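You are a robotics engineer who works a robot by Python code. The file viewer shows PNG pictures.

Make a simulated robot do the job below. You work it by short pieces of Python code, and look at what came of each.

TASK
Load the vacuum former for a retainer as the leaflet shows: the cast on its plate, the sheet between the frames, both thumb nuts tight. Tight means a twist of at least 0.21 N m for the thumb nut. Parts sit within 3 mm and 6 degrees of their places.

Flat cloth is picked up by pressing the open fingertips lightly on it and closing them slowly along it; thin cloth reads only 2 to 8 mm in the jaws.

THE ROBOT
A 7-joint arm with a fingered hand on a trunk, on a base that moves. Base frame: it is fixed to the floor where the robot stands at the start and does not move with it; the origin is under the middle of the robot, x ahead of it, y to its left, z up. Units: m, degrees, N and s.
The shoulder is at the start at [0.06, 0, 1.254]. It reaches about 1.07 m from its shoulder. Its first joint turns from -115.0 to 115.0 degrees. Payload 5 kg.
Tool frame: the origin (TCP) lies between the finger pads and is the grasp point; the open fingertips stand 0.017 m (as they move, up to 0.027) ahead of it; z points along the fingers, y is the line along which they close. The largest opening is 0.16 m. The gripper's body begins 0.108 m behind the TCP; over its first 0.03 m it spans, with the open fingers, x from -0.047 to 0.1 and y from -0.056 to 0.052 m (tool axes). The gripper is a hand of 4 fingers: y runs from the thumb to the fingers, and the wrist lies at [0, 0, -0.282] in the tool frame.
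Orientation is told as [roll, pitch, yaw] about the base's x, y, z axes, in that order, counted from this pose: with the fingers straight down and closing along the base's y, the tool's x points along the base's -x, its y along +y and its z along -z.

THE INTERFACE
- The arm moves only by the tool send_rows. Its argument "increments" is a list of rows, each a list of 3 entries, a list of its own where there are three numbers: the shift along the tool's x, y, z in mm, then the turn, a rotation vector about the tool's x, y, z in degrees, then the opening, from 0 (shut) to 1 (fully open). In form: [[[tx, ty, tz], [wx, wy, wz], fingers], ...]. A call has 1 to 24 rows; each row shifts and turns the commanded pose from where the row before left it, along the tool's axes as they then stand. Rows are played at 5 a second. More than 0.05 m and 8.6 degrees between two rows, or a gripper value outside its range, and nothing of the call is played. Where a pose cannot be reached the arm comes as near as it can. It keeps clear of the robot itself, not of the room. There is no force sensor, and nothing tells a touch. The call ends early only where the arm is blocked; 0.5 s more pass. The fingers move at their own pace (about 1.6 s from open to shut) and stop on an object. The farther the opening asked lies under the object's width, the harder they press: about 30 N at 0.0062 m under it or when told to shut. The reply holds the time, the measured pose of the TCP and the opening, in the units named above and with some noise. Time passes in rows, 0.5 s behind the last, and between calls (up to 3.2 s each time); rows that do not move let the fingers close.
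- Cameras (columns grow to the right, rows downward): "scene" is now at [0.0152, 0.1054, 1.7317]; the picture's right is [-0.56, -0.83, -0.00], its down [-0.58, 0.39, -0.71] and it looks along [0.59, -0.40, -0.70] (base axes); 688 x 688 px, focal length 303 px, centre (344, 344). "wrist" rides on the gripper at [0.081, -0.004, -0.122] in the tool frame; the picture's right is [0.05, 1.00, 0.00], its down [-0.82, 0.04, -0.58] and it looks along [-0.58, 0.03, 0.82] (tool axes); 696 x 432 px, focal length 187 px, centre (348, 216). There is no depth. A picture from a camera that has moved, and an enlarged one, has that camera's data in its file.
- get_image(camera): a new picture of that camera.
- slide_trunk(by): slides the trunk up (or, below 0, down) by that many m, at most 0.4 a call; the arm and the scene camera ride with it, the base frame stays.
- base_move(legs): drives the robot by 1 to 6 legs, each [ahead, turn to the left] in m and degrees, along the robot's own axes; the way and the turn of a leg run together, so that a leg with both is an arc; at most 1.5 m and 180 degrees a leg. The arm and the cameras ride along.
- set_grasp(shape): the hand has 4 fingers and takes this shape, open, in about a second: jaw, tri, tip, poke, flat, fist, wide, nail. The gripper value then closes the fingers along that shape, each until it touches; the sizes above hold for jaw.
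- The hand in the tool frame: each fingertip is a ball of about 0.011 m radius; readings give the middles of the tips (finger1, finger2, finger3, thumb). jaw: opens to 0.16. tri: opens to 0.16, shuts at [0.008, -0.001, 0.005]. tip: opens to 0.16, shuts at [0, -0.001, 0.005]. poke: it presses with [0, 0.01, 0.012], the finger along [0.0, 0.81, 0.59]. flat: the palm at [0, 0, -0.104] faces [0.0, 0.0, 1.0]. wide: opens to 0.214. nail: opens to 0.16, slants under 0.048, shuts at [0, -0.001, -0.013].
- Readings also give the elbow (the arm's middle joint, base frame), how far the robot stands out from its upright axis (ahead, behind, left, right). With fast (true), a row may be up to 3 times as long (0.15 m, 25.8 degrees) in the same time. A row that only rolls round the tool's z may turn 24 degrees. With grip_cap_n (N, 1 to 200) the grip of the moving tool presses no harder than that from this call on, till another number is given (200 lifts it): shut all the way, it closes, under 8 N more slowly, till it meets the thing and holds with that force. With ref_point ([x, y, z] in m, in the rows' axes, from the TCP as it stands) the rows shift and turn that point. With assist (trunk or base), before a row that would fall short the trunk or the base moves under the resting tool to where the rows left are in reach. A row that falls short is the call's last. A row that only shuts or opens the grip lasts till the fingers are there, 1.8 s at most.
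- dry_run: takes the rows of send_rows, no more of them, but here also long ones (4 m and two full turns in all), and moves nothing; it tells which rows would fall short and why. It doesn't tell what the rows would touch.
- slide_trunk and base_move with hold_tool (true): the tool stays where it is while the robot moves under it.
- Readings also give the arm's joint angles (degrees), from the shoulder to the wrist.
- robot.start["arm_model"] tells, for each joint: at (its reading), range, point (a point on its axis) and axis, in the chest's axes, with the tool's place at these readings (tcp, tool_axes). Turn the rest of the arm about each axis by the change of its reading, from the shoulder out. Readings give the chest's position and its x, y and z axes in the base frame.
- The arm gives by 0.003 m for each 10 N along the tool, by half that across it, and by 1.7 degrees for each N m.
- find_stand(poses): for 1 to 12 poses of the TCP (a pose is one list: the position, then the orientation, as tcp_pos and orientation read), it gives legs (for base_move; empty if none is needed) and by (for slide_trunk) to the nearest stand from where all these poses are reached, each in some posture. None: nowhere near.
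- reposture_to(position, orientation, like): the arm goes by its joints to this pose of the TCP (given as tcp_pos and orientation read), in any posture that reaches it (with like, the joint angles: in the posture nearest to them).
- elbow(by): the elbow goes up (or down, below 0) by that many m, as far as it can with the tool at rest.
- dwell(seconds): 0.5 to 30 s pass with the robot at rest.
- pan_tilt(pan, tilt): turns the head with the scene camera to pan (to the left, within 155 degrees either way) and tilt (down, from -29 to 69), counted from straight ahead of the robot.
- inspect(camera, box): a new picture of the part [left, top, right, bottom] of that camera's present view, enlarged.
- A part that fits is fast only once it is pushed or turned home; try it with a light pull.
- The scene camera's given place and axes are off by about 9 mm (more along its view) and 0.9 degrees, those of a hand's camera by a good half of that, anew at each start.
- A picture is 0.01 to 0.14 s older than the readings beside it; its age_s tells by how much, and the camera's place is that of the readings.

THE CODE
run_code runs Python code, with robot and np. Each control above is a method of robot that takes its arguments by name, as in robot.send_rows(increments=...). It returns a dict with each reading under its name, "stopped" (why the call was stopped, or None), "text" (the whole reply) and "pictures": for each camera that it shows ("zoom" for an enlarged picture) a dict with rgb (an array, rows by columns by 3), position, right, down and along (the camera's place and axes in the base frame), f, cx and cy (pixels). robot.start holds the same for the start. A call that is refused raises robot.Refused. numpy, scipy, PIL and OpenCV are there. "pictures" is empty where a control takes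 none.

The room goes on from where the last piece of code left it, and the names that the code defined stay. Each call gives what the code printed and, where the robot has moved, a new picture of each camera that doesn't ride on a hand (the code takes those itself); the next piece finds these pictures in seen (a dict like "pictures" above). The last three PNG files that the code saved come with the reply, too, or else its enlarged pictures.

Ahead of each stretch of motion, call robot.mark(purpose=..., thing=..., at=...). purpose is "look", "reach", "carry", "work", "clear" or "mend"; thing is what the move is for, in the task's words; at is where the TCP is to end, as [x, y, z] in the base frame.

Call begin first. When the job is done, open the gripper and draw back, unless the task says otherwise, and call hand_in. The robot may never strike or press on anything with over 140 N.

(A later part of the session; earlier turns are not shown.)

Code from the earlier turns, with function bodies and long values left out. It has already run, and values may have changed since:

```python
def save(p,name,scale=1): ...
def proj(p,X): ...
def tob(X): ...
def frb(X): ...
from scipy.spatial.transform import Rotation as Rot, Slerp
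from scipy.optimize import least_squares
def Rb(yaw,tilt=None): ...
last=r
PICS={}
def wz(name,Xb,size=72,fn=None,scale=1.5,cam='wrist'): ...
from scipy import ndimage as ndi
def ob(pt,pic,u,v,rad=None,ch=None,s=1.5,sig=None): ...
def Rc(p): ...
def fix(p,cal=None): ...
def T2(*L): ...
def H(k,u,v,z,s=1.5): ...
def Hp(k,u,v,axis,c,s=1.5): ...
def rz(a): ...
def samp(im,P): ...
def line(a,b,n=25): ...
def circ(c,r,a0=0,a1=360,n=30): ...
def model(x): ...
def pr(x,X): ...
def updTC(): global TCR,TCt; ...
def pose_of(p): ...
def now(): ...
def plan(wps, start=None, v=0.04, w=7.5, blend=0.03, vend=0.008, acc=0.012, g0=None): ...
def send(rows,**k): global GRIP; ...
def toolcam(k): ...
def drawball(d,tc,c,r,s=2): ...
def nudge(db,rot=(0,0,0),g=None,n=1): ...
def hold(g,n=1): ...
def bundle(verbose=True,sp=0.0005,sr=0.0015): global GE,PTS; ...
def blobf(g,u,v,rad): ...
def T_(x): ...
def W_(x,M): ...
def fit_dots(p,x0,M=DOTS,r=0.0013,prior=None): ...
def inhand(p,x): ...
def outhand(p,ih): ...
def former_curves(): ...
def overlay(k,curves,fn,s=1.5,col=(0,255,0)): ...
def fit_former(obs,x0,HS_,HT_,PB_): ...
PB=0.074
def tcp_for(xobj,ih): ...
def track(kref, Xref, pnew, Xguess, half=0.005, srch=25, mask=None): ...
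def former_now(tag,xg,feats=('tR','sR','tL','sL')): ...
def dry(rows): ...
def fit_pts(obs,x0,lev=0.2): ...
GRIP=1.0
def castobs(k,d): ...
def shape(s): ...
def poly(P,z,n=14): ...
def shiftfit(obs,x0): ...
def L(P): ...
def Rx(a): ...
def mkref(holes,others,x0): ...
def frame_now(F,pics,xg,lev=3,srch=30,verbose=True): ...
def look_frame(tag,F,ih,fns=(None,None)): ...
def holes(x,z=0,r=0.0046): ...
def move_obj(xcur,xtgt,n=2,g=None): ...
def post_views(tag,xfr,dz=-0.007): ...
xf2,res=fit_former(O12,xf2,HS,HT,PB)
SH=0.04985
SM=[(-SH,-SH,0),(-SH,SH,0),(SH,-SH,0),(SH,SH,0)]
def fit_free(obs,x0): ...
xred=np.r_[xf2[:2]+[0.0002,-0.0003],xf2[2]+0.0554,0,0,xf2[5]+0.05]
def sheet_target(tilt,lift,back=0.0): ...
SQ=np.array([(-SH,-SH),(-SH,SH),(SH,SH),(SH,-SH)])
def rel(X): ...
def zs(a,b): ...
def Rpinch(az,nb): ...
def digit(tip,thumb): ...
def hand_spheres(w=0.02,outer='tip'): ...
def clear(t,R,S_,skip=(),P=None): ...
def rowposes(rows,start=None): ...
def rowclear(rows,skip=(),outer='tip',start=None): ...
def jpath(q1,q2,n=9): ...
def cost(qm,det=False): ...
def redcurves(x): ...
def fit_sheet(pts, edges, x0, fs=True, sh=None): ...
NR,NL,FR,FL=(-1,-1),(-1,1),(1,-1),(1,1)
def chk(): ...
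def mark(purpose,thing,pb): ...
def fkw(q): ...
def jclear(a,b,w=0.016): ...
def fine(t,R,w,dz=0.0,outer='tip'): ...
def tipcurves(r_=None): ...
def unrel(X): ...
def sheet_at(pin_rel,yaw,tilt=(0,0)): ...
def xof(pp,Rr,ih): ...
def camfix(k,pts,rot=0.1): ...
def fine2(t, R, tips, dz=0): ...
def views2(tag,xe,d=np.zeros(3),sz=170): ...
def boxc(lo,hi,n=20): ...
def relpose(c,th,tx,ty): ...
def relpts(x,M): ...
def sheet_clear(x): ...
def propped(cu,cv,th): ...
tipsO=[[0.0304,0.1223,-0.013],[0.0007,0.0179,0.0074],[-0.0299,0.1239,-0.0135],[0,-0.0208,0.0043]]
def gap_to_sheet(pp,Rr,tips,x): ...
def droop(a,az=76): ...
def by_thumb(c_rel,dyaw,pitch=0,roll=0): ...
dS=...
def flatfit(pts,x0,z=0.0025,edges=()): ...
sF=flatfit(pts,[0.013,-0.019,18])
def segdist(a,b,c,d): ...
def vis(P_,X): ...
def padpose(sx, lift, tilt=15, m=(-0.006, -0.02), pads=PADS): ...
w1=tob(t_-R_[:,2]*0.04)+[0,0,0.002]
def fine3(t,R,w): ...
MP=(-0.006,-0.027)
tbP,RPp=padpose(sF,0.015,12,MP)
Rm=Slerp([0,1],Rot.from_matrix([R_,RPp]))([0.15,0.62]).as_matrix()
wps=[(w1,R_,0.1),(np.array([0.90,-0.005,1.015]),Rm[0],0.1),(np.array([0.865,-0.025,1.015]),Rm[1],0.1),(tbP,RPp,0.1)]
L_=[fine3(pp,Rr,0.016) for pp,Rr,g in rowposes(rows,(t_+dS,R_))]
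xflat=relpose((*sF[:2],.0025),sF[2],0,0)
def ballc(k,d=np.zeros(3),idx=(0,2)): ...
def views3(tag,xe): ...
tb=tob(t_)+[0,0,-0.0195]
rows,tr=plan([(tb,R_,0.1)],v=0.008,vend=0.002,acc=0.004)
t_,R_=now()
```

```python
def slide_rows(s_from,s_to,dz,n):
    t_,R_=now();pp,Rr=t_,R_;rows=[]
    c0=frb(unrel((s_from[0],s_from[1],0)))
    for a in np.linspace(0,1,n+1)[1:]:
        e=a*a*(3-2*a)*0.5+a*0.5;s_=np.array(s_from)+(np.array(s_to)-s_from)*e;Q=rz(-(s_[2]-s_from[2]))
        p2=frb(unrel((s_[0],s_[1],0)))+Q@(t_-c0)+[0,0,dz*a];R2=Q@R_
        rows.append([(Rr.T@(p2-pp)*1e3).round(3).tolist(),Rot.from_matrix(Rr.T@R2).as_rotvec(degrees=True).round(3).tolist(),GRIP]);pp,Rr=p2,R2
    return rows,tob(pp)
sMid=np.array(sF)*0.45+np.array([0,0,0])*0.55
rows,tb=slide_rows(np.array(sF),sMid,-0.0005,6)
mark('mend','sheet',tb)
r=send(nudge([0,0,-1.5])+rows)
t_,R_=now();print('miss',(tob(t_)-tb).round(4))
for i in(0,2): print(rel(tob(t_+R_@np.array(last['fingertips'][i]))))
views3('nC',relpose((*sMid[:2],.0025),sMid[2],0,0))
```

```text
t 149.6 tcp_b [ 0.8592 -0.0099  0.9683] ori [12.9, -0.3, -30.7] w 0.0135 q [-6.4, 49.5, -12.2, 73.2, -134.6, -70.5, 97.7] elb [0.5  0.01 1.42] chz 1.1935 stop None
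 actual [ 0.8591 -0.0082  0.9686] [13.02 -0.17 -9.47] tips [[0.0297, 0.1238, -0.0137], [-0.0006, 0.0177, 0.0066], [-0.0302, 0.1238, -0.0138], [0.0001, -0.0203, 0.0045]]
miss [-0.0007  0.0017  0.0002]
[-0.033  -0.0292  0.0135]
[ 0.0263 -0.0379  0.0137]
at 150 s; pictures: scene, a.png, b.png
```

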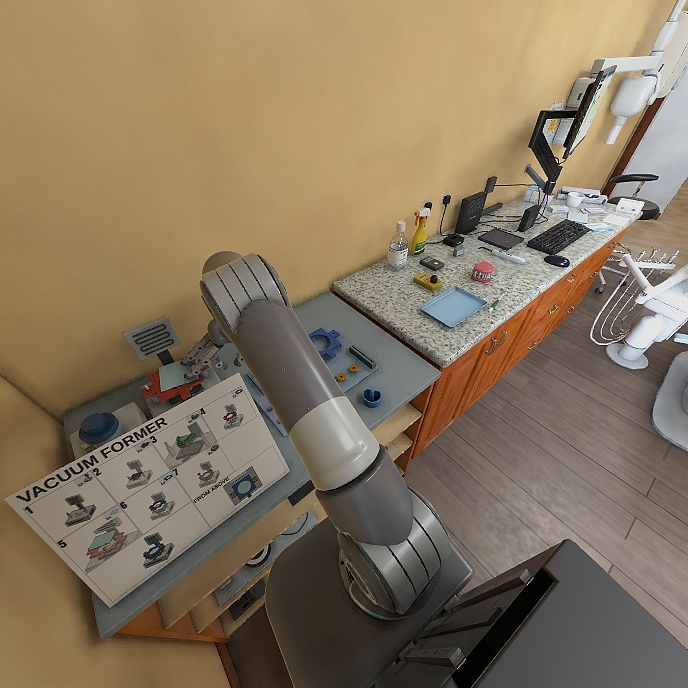

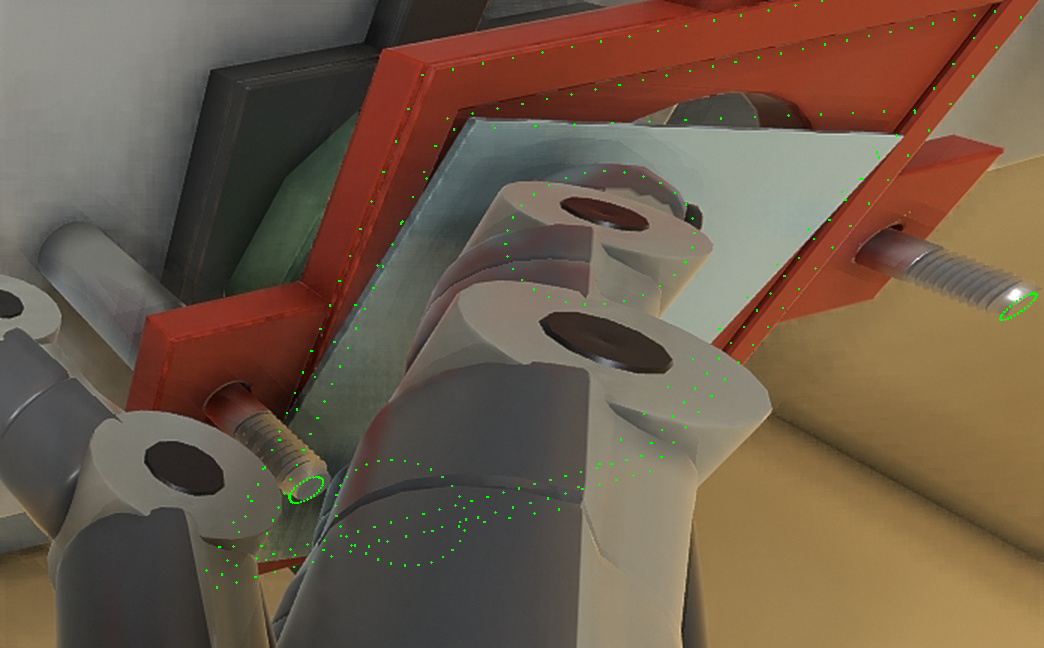

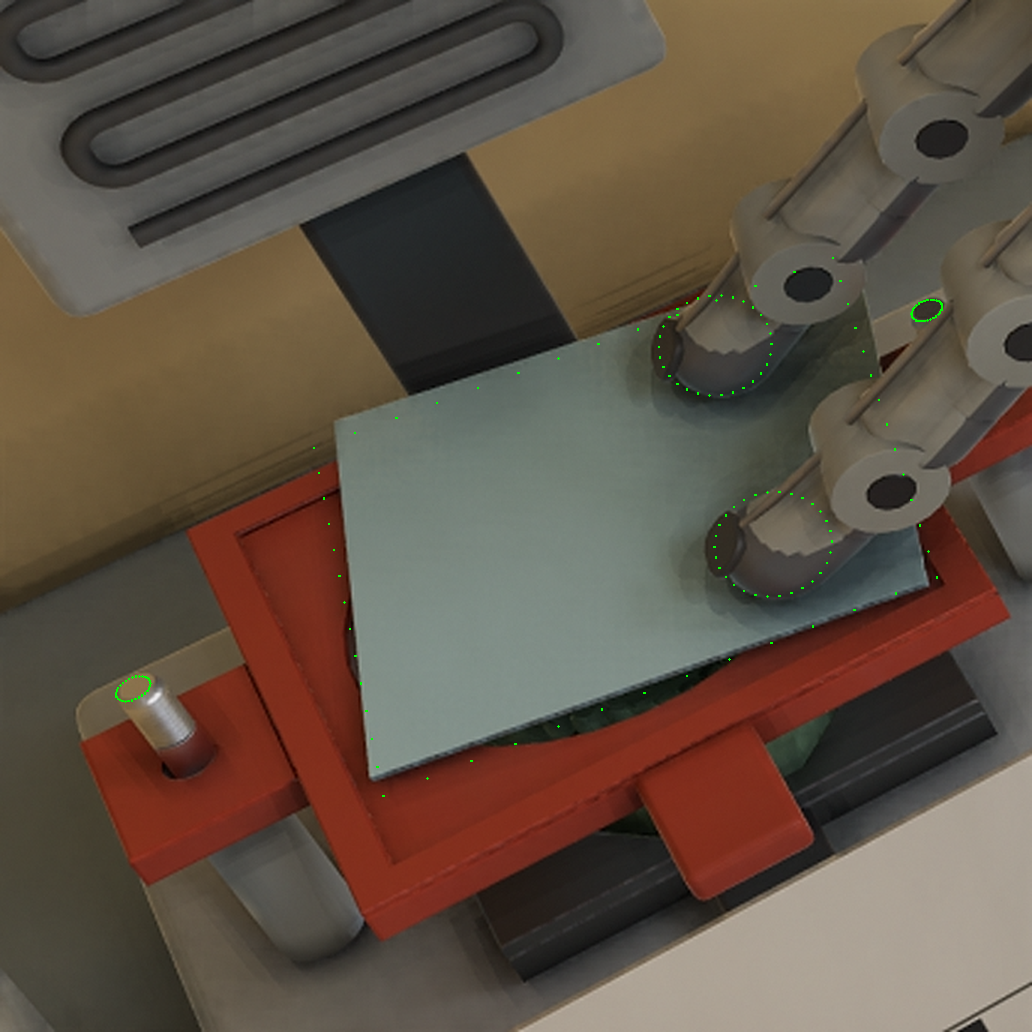

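```python
def recfit(pts):
    def f(y_):
        x=relpose((y_[0],y_[1],0.0013),y_[2],0,0);return np.concatenate([proj(fix(PICS[k]),W_(x,(sx*y_[3],sy*y_[3],0)))*1.5-[u,v] for sx,sy,k,u,v in pts])
    s=least_squares(f,[0,0,0,0.0513],x_scale=[1e-3,1e-3,1,1e-3]);print('recess',s.x,s.fun.round(1));return s.x
rF=recfit([(*FL,'nCs',236,536),(*NL,'nCs',392,862),(*NR,'nCs',943,585)])
s1=flatfit([(*NL,'nCs',369,775),(*NR,'nCs',929,584),(*FL,'nCs',334,421)],sMid,edges=[(NR,FR,'nCs',872,325),(FL,FR,'nCs',630,325)])
print(relpts(relpose((*s1[:2],.0025),s1[2],0,0),SM).round(4))
```

```text
recess [-0.0001  0.0005 -0.3779  0.0511] [ 0.3 -1.3  0.8  2.  -1.1 -0.9]
sheet rel [ 0.0091 -0.0104 11.895 ] [ 0.6  2.3 -1.5 -1.4  1.2 -0.6  0.2  0.3]
[[-0.05   -0.0489  0.0025]
 [-0.0294  0.0486  0.0025]
 [ 0.0476 -0.0695  0.0025]
 [ 0.0681  0.0281  0.0025]]
at 150 s; pictures: none, as the robot has not moved
```

```python
def pad_turn(dfront,ang,dz,n):
    t_,R_=now();c0=t_+R_@np.array(last['fingertips'][0]);pp,Rr=t_,R_;rows=[]
    for a in np.linspace(0,1,n+1)[1:]:
        e=a*a*(3-2*a)*0.5+a*0.5;Q=rz(ang*e);p2=c0+frb(np.array([dfront[0]*e,dfront[1]*e,dz*a]))+Q@(t_-c0);R2=Q@R_
        rows.append([(Rr.T@(p2-pp)*1e3).round(3).tolist(),Rot.from_matrix(Rr.T@R2).as_rotvec(degrees=True).round(3).tolist(),GRIP]);pp,Rr=p2,R2
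    return rows,pp,Rr
rows,pp,Rr=pad_turn((-0.003,0.0022),12,-0.001,6)
print(fine3(pp,Rr,0.016),[rel(tob(pp+Rr@np.array(last['fingertips'][i]))).round(4) for i in(0,2)])
mark('mend','sheet',tob(pp))
r=send(rows)
t_,R_=now();print('miss',(tob(t_)-tob(pp)).round(4))
for i in(0,2): print(rel(tob(t_+R_@np.array(last['fingertips'][i]))))
views3('nD',relpose((0.003,-0.003,.0025),4,0,0))
```

```text
{'body_mid': 0.0425, 'body': -0.0027, 'ear': 0.0011, 'post': 0.0161, 'deck': 0.0239, 'heater': 0.0355} [array([-0.036 , -0.027 ,  0.0125]), array([ 0.0237, -0.0232,  0.0127])]
t 151.3 tcp_b [ 0.8812 -0.0029  0.9662] ori [12.5, 0.1, -18.6] w 0.0135 q [-5.5, 55.1, -10.3, 62.6, -135.1, -78.8, 93.3] elb [ 0.52 -0.    1.39] chz 1.1935 stop None
 actual [ 0.8805 -0.0034  0.9668] [12.6   0.13  2.52] tips [[0.0305, 0.1272, -0.0165], [-0.0006, 0.0177, 0.0066], [-0.0304, 0.1259, -0.0161], [0.0001, -0.0203, 0.0045]]
miss [-0.0005 -0.0021 -0.0007]
[-0.0372 -0.0261  0.0145]
[ 0.0236 -0.0234  0.0137]
at 151 s; pictures: scene, a.png, b.png
```

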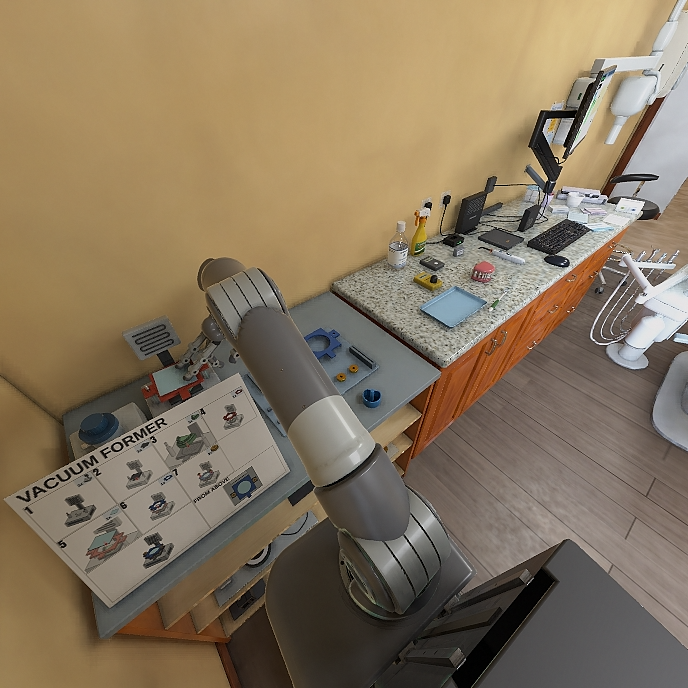

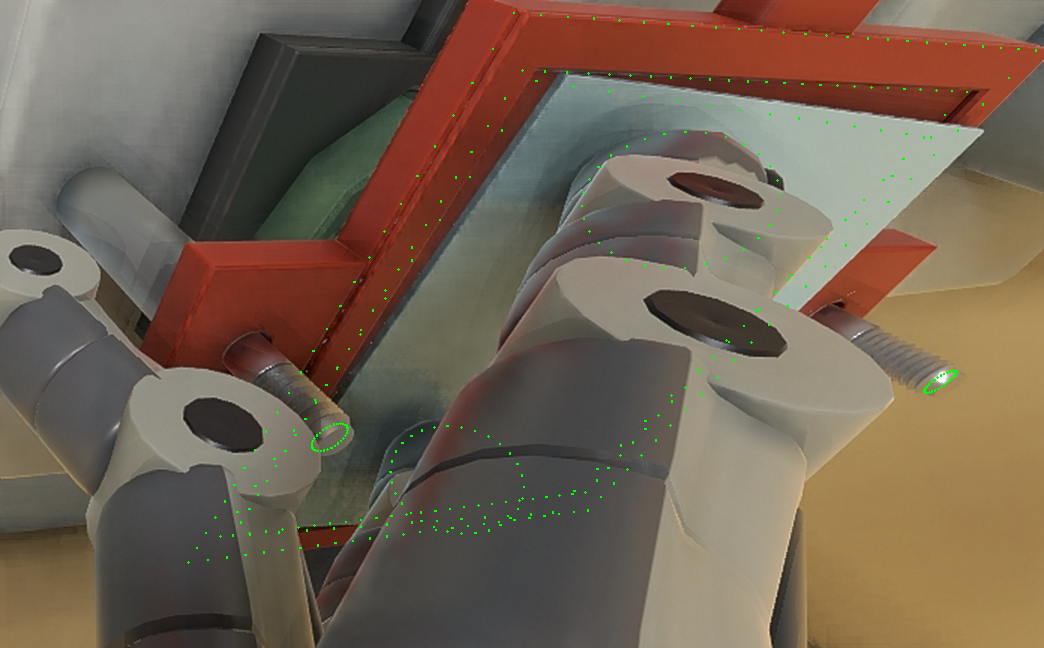

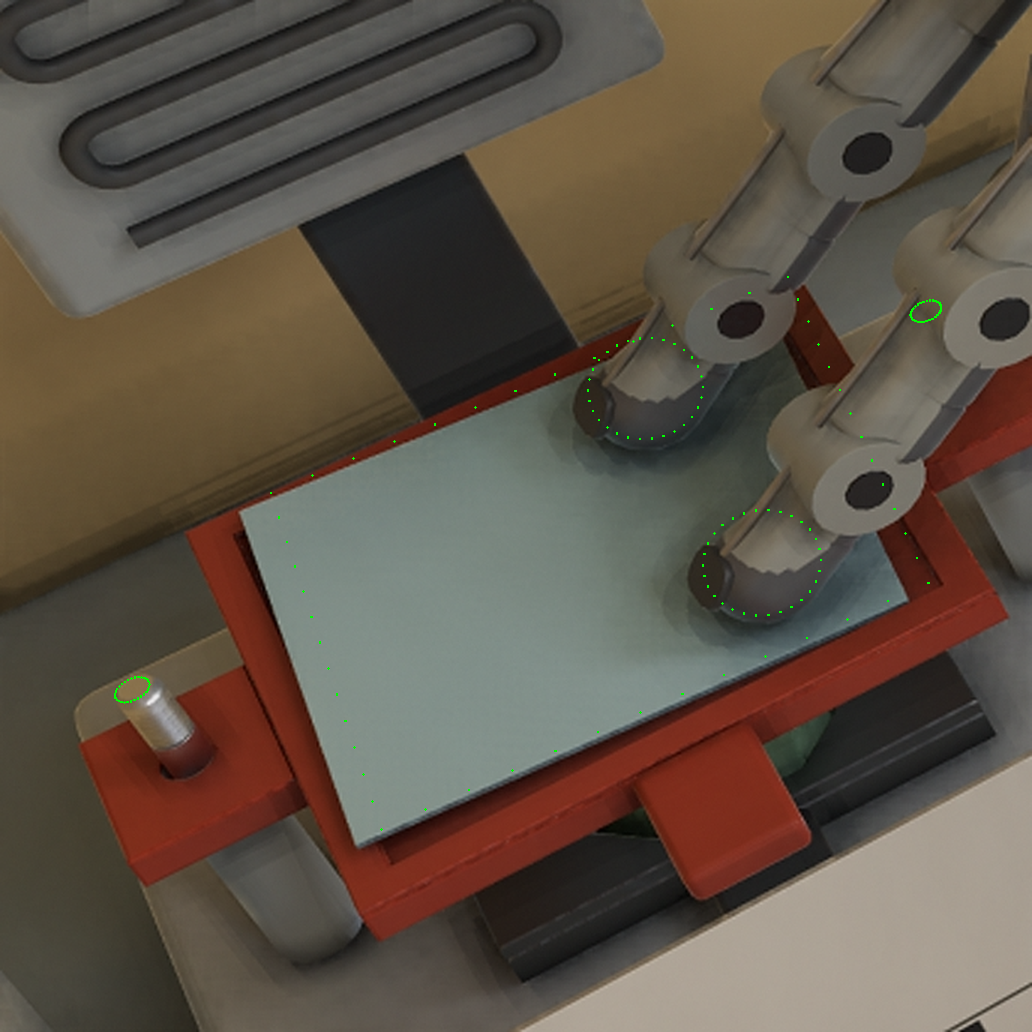

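```python
rF=recfit([(*FL,'nDs',234,536),(*NL,'nDs',390,862),(*NR,'nDs',941,585)])
def f_(y_,pts):
    x=relpose((y_[0],y_[1],0.0021),y_[2],0.75,0);return np.concatenate([proj(fix(PICS[k]),W_(x,(sx*SH,sy*SH,0)))*1.5-[u,v] for sx,sy,k,u,v in pts])
s_=least_squares(f_,[0.002,0.005,3],args=([(*NL,'nDs',355,844),(*FL,'nDs',238,512),(*NR,'nDs',908,599)],),x_scale=[1e-3,1e-3,1]);s2=s_.x;print(s2,s_.fun.round(1))
print(relpts(relpose((*s2[:2],.0025),s2[2],0,0),SM).round(4))
for nm,(u,v),z in(('recNR',(536,68),.0013),('recNL',(979,89),.0013),('NR',(567,74),.0013),('NL',(984,128),.003)): print(nm,rel(H('nD',u,v,xred[2]+z)).round(4))
```

```text
recess [ 0.0002  0.0006 -0.3811  0.0511] [ 0.3 -1.3  0.8  2.1 -1.1 -0.9]
[0.0026 0.0024 3.1542] [ 0.9  2.   1.  -0.8 -1.9 -1.3]
[[-0.0499 -0.0446  0.0025]
 [-0.0444  0.0549  0.0025]
 [ 0.0497 -0.0501  0.0025]
 [ 0.0551  0.0495  0.0025]]
recNR [-0.0518 -0.0492  0.0013]
recNL [-0.052   0.0536  0.0013]
NR [-0.0511 -0.0426  0.0013]
NL [-0.0456  0.0608  0.003 ]
at 151 s; pictures: none, as the robot has not moved
```

```python
rows,pp,Rr=pad_turn((-0.0012,-0.0065),4.5,-0.0006,4)
print(fine3(pp,Rr,0.016))
mark('mend','sheet',tob(pp))
r=send(rows)
t_,R_=now();print('miss',(tob(t_)-tob(pp)).round(4))
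for i in(0,2): print(rel(tob(t_+R_@np.array(last['fingertips'][i]))))
wz('nE',unrel((0.0,-0.01,0.0)),size=160,fn='a.png');wz('nEs',unrel((0.005,-0.005,0.012)),size=70,cam='scene',fn='b.png')
```

```text
{'body_mid': 0.0471, 'body': -0.0049, 'ear': -0.0017, 'post': 0.0144, 'deck': 0.027, 'heater': 0.0345}
t 152.7 tcp_b [ 0.8899 -0.0038  0.9662] ori [13.3, -0.2, -14.3] w 0.0135 q [-4.3, 57.3, -9.1, 58.3, -134.4, -82.1, 90.9] elb [ 0.53 -0.01  1.37] chz 1.1935 stop None
 actual [ 0.8893 -0.0041  0.9664] [13.31 -0.14  6.93] tips [[0.0297, 0.1238, -0.0148], [-0.0006, 0.0177, 0.0066], [-0.0301, 0.1252, -0.0138], [0.0001, -0.0203, 0.0045]]
miss [0.0007 0.0026 0.0002]
[-0.0364 -0.0333  0.013 ]
[ 0.0226 -0.0234  0.0125]
at 153 s; pictures: scene, a.png, b.png
```

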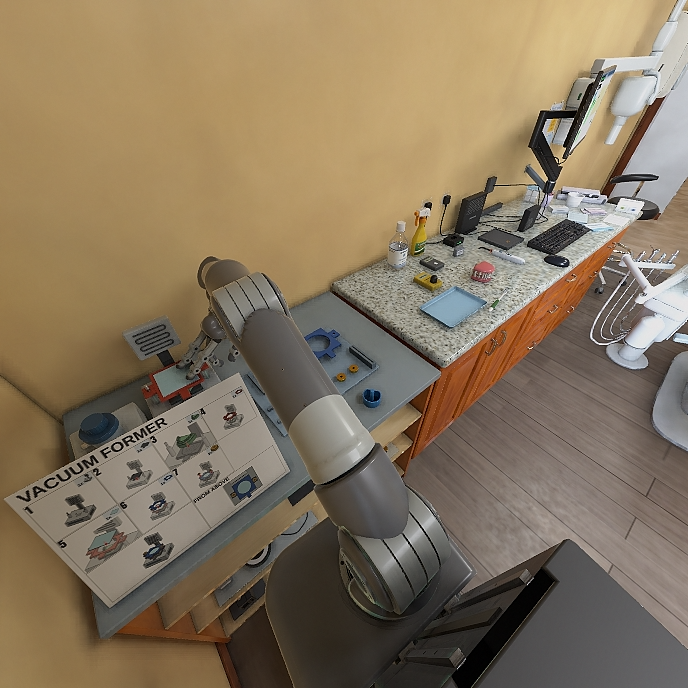

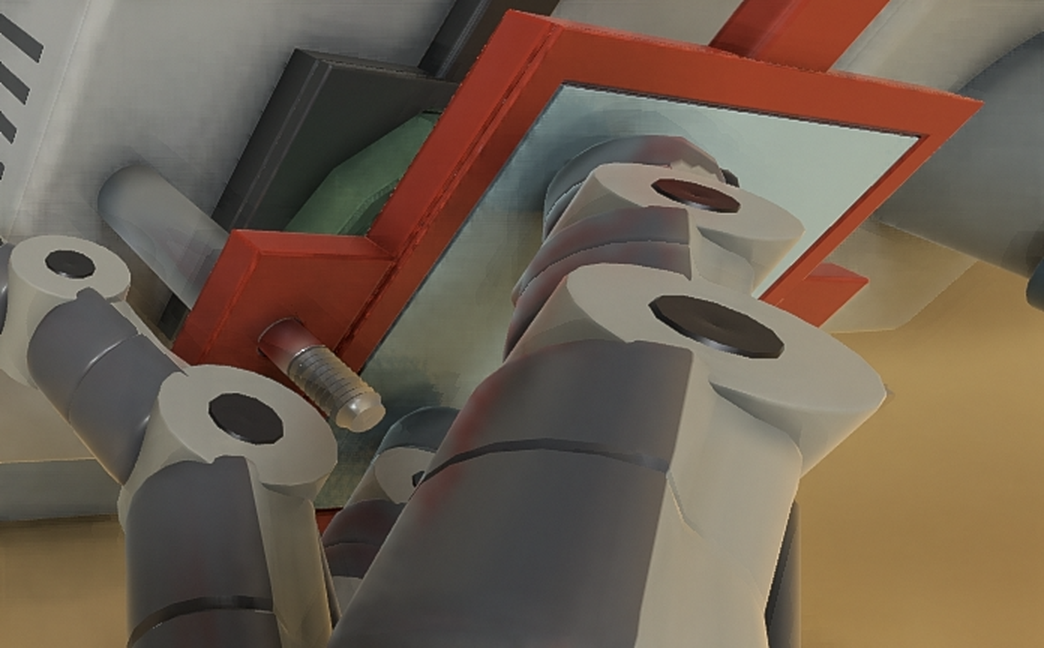

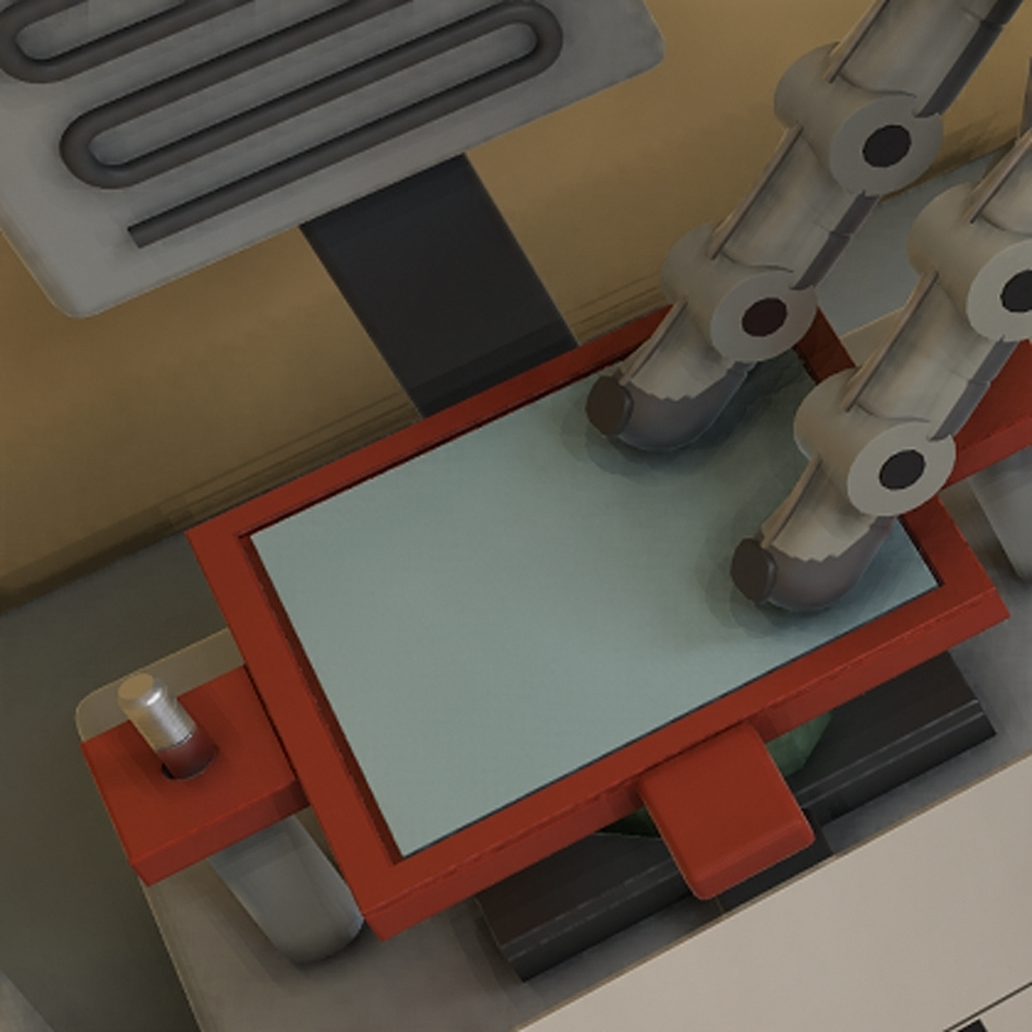

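```python
bL=np.array([0.8043,-0.2288,0.9085]);bR=np.array([0.8074,-0.3767,0.9088])
xb=np.r_[(bL+bR)/2,0,0,np.degrees(np.arctan2(-(bL-bR)[0],(bL-bR)[1]))];print(xb)
def bluecurves(x):
    b=0.059;o=[W_(x,poly(np.array([[-b,-b],[-b,b],[b,b],[b,-b]]),0,n=25)),W_(x,circ((0,0,0),0.0435,n=60)),W_(x,poly(np.array([[-.059,-.011],[-.0875,-.011],[-.0875,.011],[-.059,.011]]),0,n=8))]
    return o+[W_(x,poly(np.array([[-.018,s*.059],[-.018,s*.0885],[.018,s*.0885],[.018,s*.059]]),0,n=8)) for s in(1,-1)]+holes(x)
nutL=np.array([0.6343,-0.2686,0.902]);nutR=np.array([0.6354,-0.3236,0.902])
wz('bS',np.array([0.74,-0.31,0.905]),size=84,cam='scene')
overlay('bS',bluecurves(xb)+[frb(circ(n_,0.0155,n=24)) for n_ in(nutL,nutR)],'b.png')
Rg=Rb(90+xb[5])@Rx(-2);tg=tob(W_(xb,(-0.0645,0,0.003)));print(tg,tob(Rg[:,2]))
t_,R_=now();p_=tob(t_)
Rm=Slerp([0,1],Rot.from_matrix([R_,Rg]))([0.05,0.45,0.9]).as_matrix()
pre=tg+[0,0,0.06]
wps=[(p_+[0,-0.002,0.025],R_,0.1),(p_+[-0.015,-0.04,0.055],Rm[0],0.15),(np.array([0.81,-0.17,1.03]),Rm[1],0.25),(np.array([0.748,-0.295,1.0]),Rm[2],0.325),(pre,Rg,0.325)]
rows,tr=plan(wps,v=0.04,w=8,vend=0.01,acc=0.01,blend=0.02)
L_=[fine3(pp,Rr,0.016) for pp,Rr,g in rowposes(rows)];print([l['body'] for l in L_[:6]],{k:min(l[k] for l in L_) for k in L_[0]});print(rowclear(rows));dry(rows)
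```

```text
[ 0.8058 -0.3027  0.9086  0.      0.      1.2007]
[ 0.7414 -0.3041  0.9116] [-0.0349 -0.0007 -0.9994]
[0.0066, 0.0227, 0.041, 0.0549, 0.0703, 0.0968] {'body_mid': 0.0475, 'body': 0.0066, 'ear': 0.0097, 'post': 0.0207, 'deck': 0.0327, 'heater': 0.0332}
{'heater': np.float64(0.035), 'column': np.float64(0.048), 'deck': np.float64(0.033), 'frames': np.float64(-0.012), 'sheet': np.float64(-0.012), 'wall': np.float64(0.097), 'bench': np.float64(0.039), 'bluedev': np.float64(0.143), 'leaflet': np.float64(0.096)}
17 every row is in reach
fingertips at the last pose, as now bent (base frame): [[0.455, -0.541, 0.996], [0.564, -0.549, 0.969], [0.476, -0.484, 0.994], [0.601, -0.562, 0.97]]
at 153 s; pictures: scene, b.png
```

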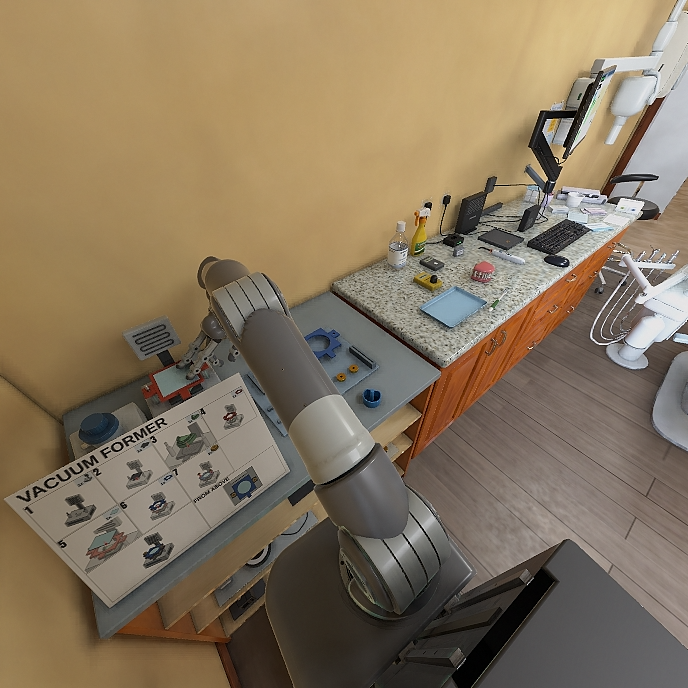

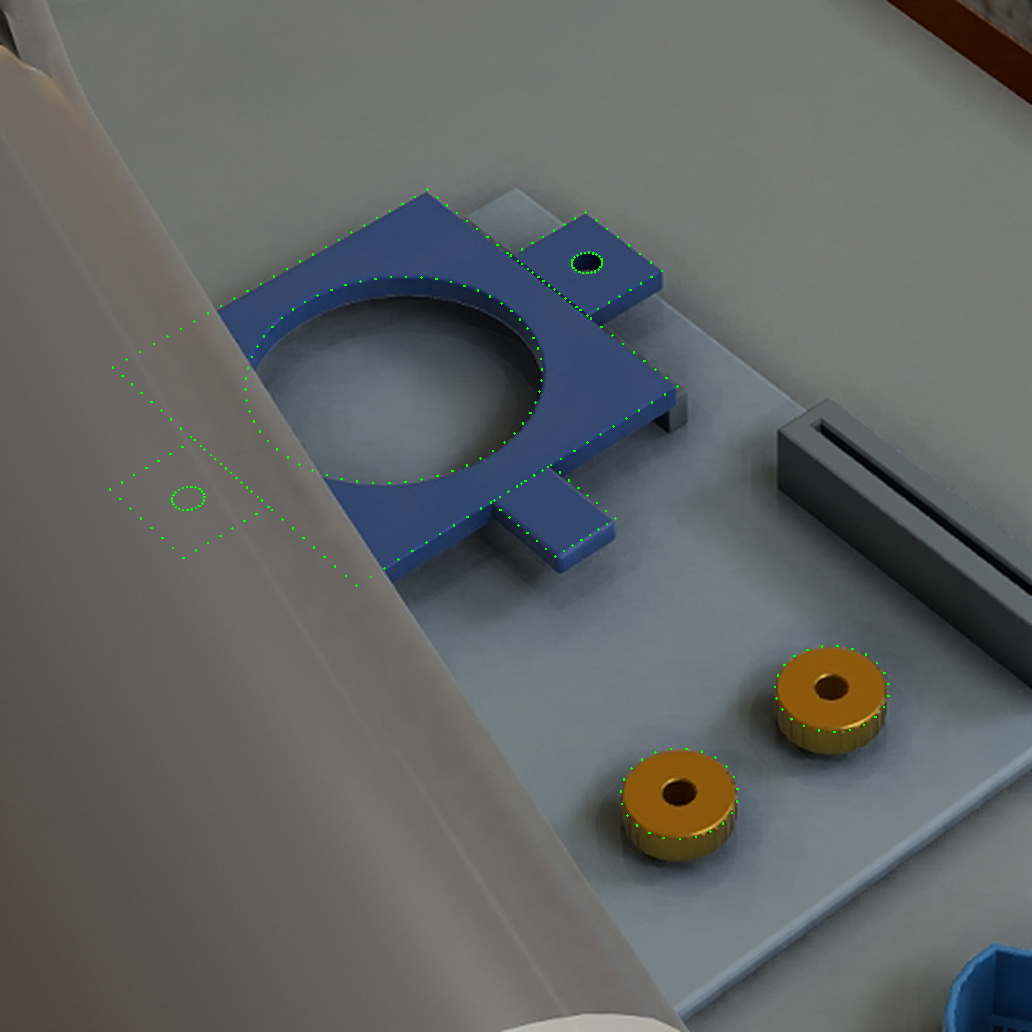

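```python
Rg=Rb(90+xb[5])@Rx(-3.5);tg=tob(W_(xb,(-0.0645,0,0.002)));pre=tg+[0,0,0.055]
Rm=Slerp([0,1],Rot.from_matrix([R_,Rg]))([0.05,0.45,0.9]).as_matrix()
wps=[(p_+[0,0,0.02],R_,0.1),(p_+[-0.012,-0.035,0.055],Rm[0],0.15),(np.array([0.81,-0.17,1.03]),Rm[1],0.25),(np.array([0.748,-0.295,1.0]),Rm[2],0.325),(pre,Rg,0.325)]
rows,tr=plan(wps,v=0.04,w=8,vend=0.01,acc=0.008,blend=0.015)
print(tr[:4].round(4),p_)
mark('reach','blue frame',tg)
r=send(rows)
wz('bA',tob(W_(xb,(-0.02,-0.03,0))),size=230);overlay('bA',bluecurves(xb),'a.png')
wz('shS',unrel((0.005,0,0.005)),size=60,cam='scene',fn='b.png')
save(robot.get_image(camera='wrist')['pictures']['wrist'],'c.png',1.5)
```

```text
[[ 0.8893 -0.0041  0.9742]
 [ 0.8878 -0.0083  0.988 ]
 [ 0.8829 -0.0227  1.005 ]
 [ 0.8741 -0.045   1.021 ]] [ 0.8893 -0.0041  0.9664]
t 157.1 tcp_b [ 0.7424 -0.3073  0.9696] ori [3.7, 1.4, 70.3] w 0.0518 q [7.0, 48.5, -24.5, 77.2, -142.9, -71.5, -20.9] elb [ 0.49 -0.08  1.42] chz 1.1934 stop None
 actual [ 0.7439 -0.3072  0.9703] [ 3.79  1.43 91.41] tips [[0.0307, 0.125, -0.0146], [-0.0005, 0.0365, 0.0066], [-0.0292, 0.1257, -0.0148], [0.0001, -0.0377, 0.0036]]
at 157 s; pictures: scene, a.png, b.png, c.png
```

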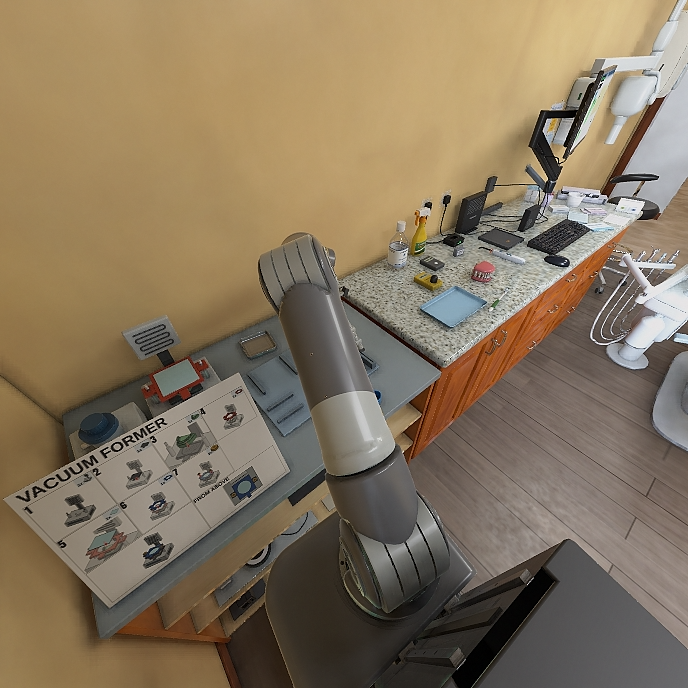

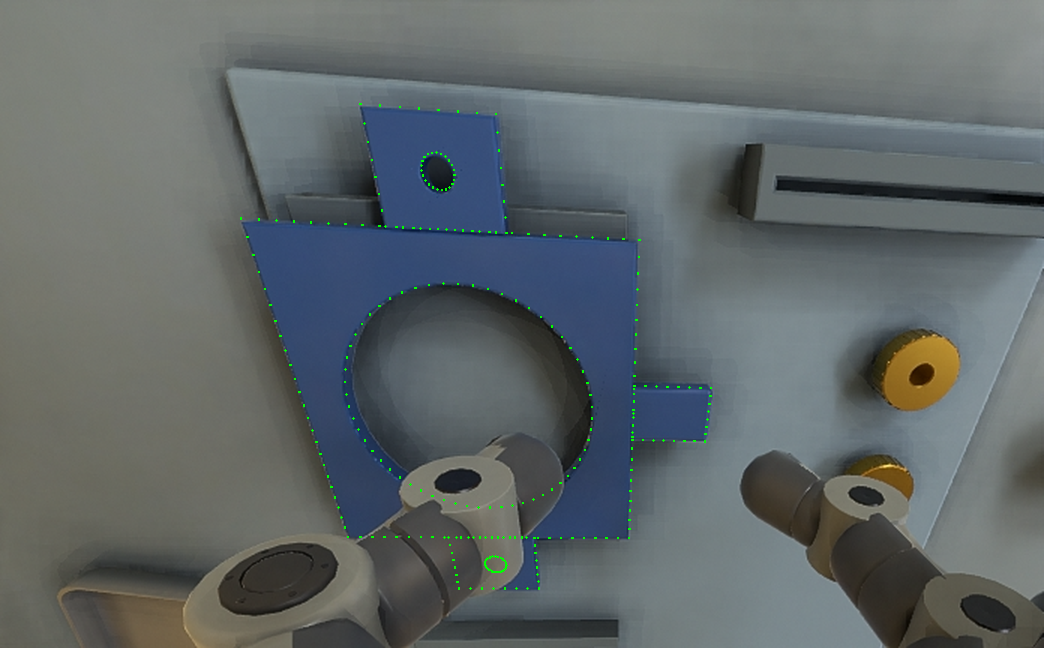

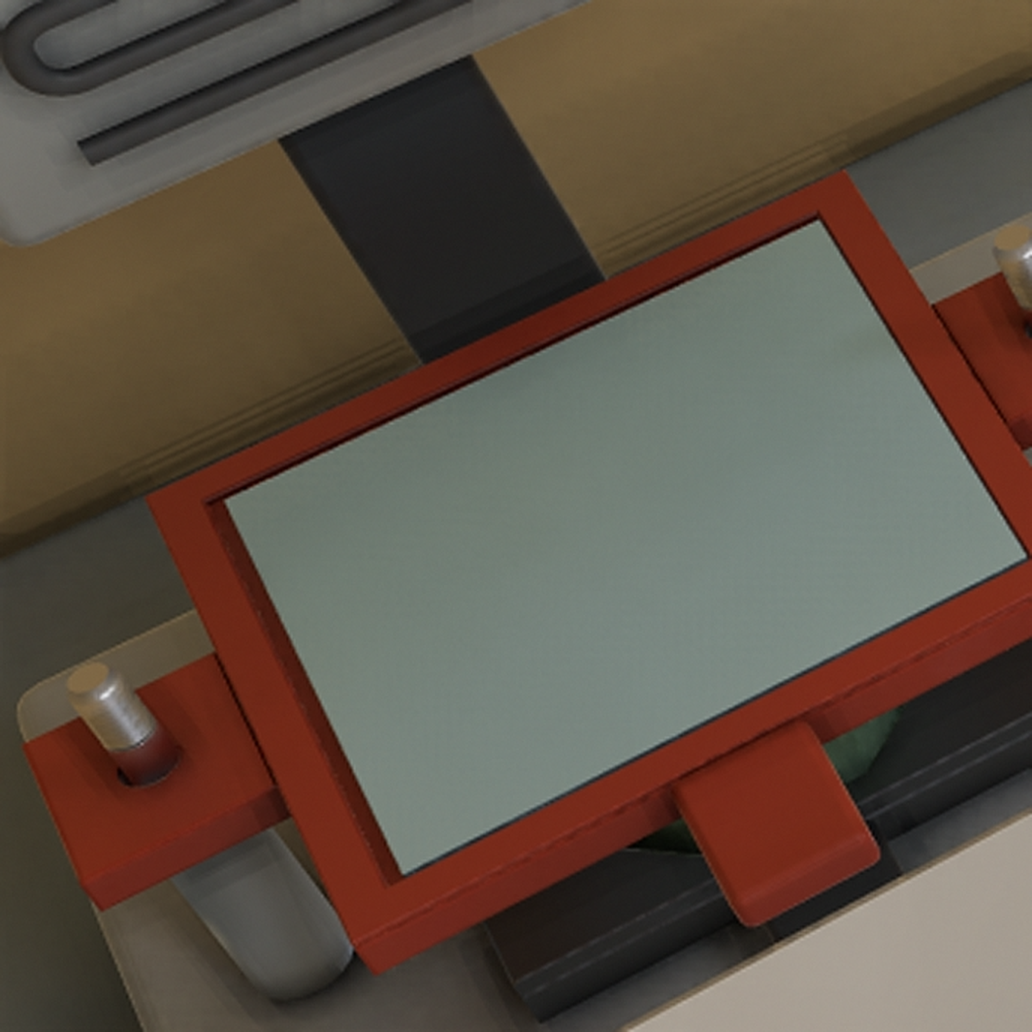

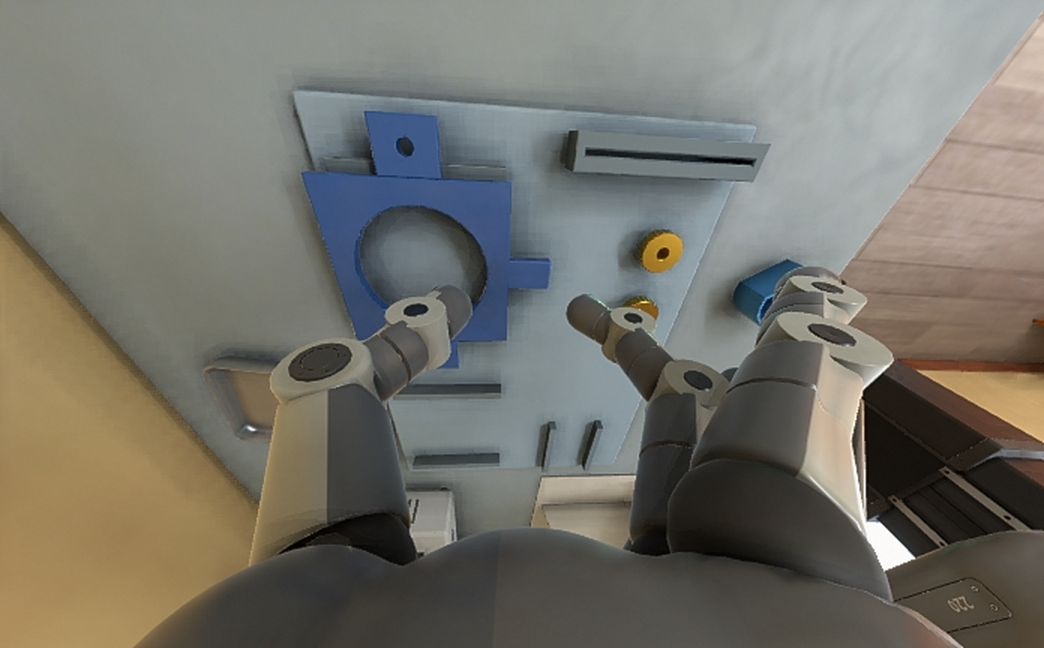

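```python
rows,tr=plan([(tg+[0,0,0.025],Rg,0.325),(tg,Rg,0.325)],v=0.02,vend=0.004,acc=0.006,blend=0.008)
r=send(rows)
t_,R_=now();print('miss',(tob(t_)-tg).round(4))
Rbl,tbl=T_(xb)
for i in range(4): print(((tob(t_+R_@np.array(last['fingertips'][i]))-tbl)@Rbl).round(4))
wz('bB',tob(W_(xb,(-0.02,-0.03,0))),size=250);overlay('bB',bluecurves(xb),'a.png')
wz('bC',tob(W_(xb,(-0.04,0.03,0))),size=110);overlay('bC',bluecurves(xb),'b.png')
```

```text
t 159.2 tcp_b [ 0.7409 -0.3034  0.91  ] ori [3.4, 0.1, 70.3] w 0.0518 q [7.5, 53.1, -23.6, 78.5, -141.9, -65.3, -24.8] elb [ 0.5  -0.08  1.4 ] chz 1.1934 stop None
 actual [ 0.7416 -0.3032  0.9105] [ 3.53  0.23 91.44] tips [[0.0307, 0.125, -0.0146], [-0.0005, 0.0365, 0.0066], [-0.0292, 0.1257, -0.0148], [0.0001, -0.0377, 0.0036]]
miss [ 0.0003  0.0009 -0.0002]
[-0.1879 -0.0303  0.0242]
[-0.1011  0.0012 -0.0025]
[-0.1889  0.0296  0.0242]
[-0.0268  0.0009 -0.0041]
at 159 s; pictures: scene, a.png, b.png
```

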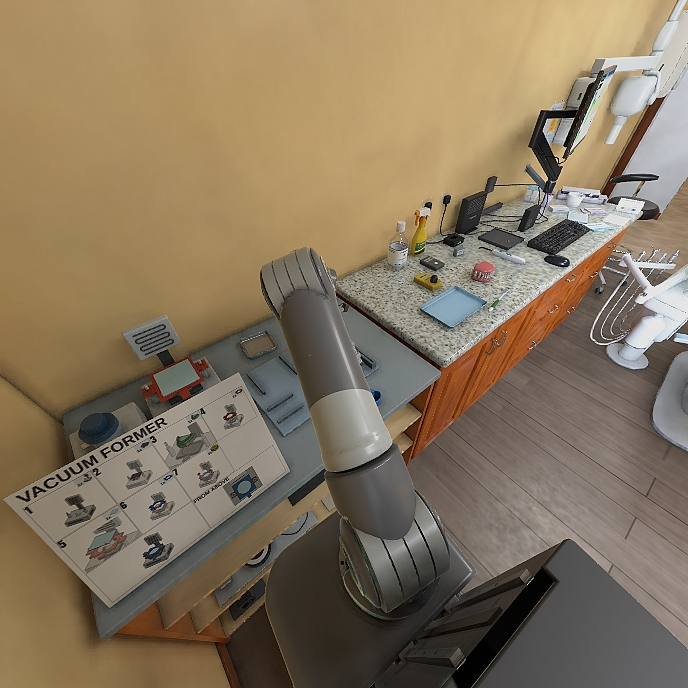

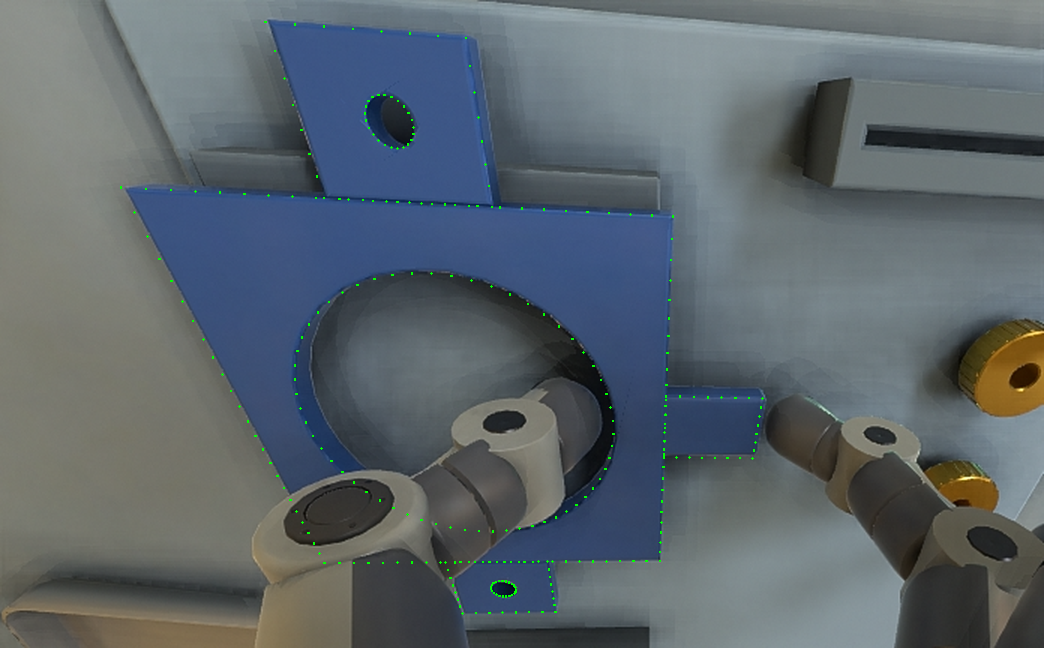

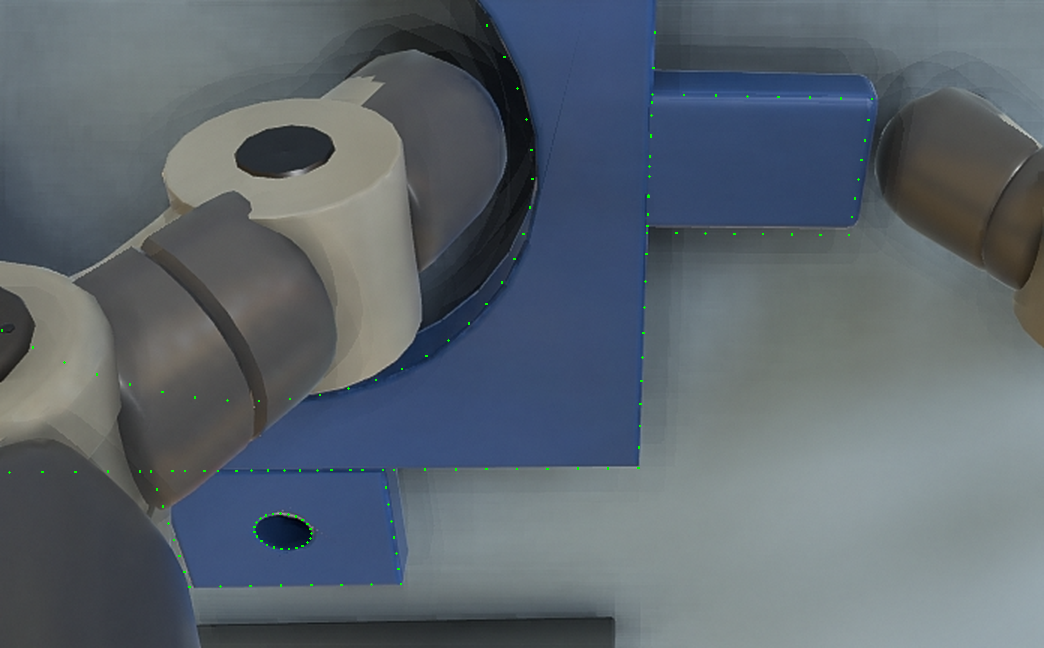

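```python
def hole_fit(tag,x,b,size=44,fn=None):
    # fit the top rim of one hole: edge search along rays, far side = blue top to darker wall, near side = blue top to what shows through
    wz(tag,tob(W_(x,(0,b,0))),size=size);q_=fix(PICS[tag]);im=ndi.gaussian_filter(np.asarray(q_['rgb']).astype(float),(1.2,1.2,0))
    c_=np.array([0,b,0.]);a=np.radians(np.arange(0,360,6));rr=np.linspace(0.0068,0.0025,87)
    for it in range(3):
        P_=[]
        for t in a:
            M=c_+np.outer(rr,[np.cos(t),np.sin(t),0]);uv=proj(q_,W_(x,M));pr=np.stack([ndi.map_coordinates(im[...,k],[uv[:,1]-.5,uv[:,0]-.5],order=1) for k in range(3)],1)
            d=np.linalg.norm(pr-pr[:6].mean(0),axis=1);g=np.gradient(d);i=np.argmax(d>14)
            if d.max()>14: j=i+np.argmax(g[i:i+8]);P_.append(M[j,:2])
        P_=np.array(P_);s=least_squares(lambda y_:(np.linalg.norm(P_-y_[:2],axis=1)-y_[2])*1e3,np.r_[c_[:2],0.0046],loss='cauchy',f_scale=0.1,x_scale=[1e-3]*3);c_[:2]=s.x[:2]
    if fn: overlay(tag,[W_(x,circ(c_,s.x[2],n=40))],fn)
    uv=proj(q_,W_(x,c_))*1.5;print(tag,(s.x*1e3).round(2),np.median(np.abs(s.fun)).round(2),len(P_));return (tag,*uv)
hR=hole_fit('bhR',xb,-PB,size=56,fn='a.png');hL=hole_fit('bhL',xb,PB,size=36,fn='b.png')
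xb2,res=fit_pts([((0,-PB,0),*hR),((0,PB,0),*hL)],xb,lev=0.02);print(xb2,res)
```

```text
bhR [ -0.42 -74.21   4.82] 0.11 60
bhL [-0.28 74.04  4.79] 0.14 60
[ 0.8054 -0.303   0.9089  0.     -0.      1.1468] [ 0.  0.  0.  0.  0. -0.]
at 159 s; pictures: a.png, b.png
```

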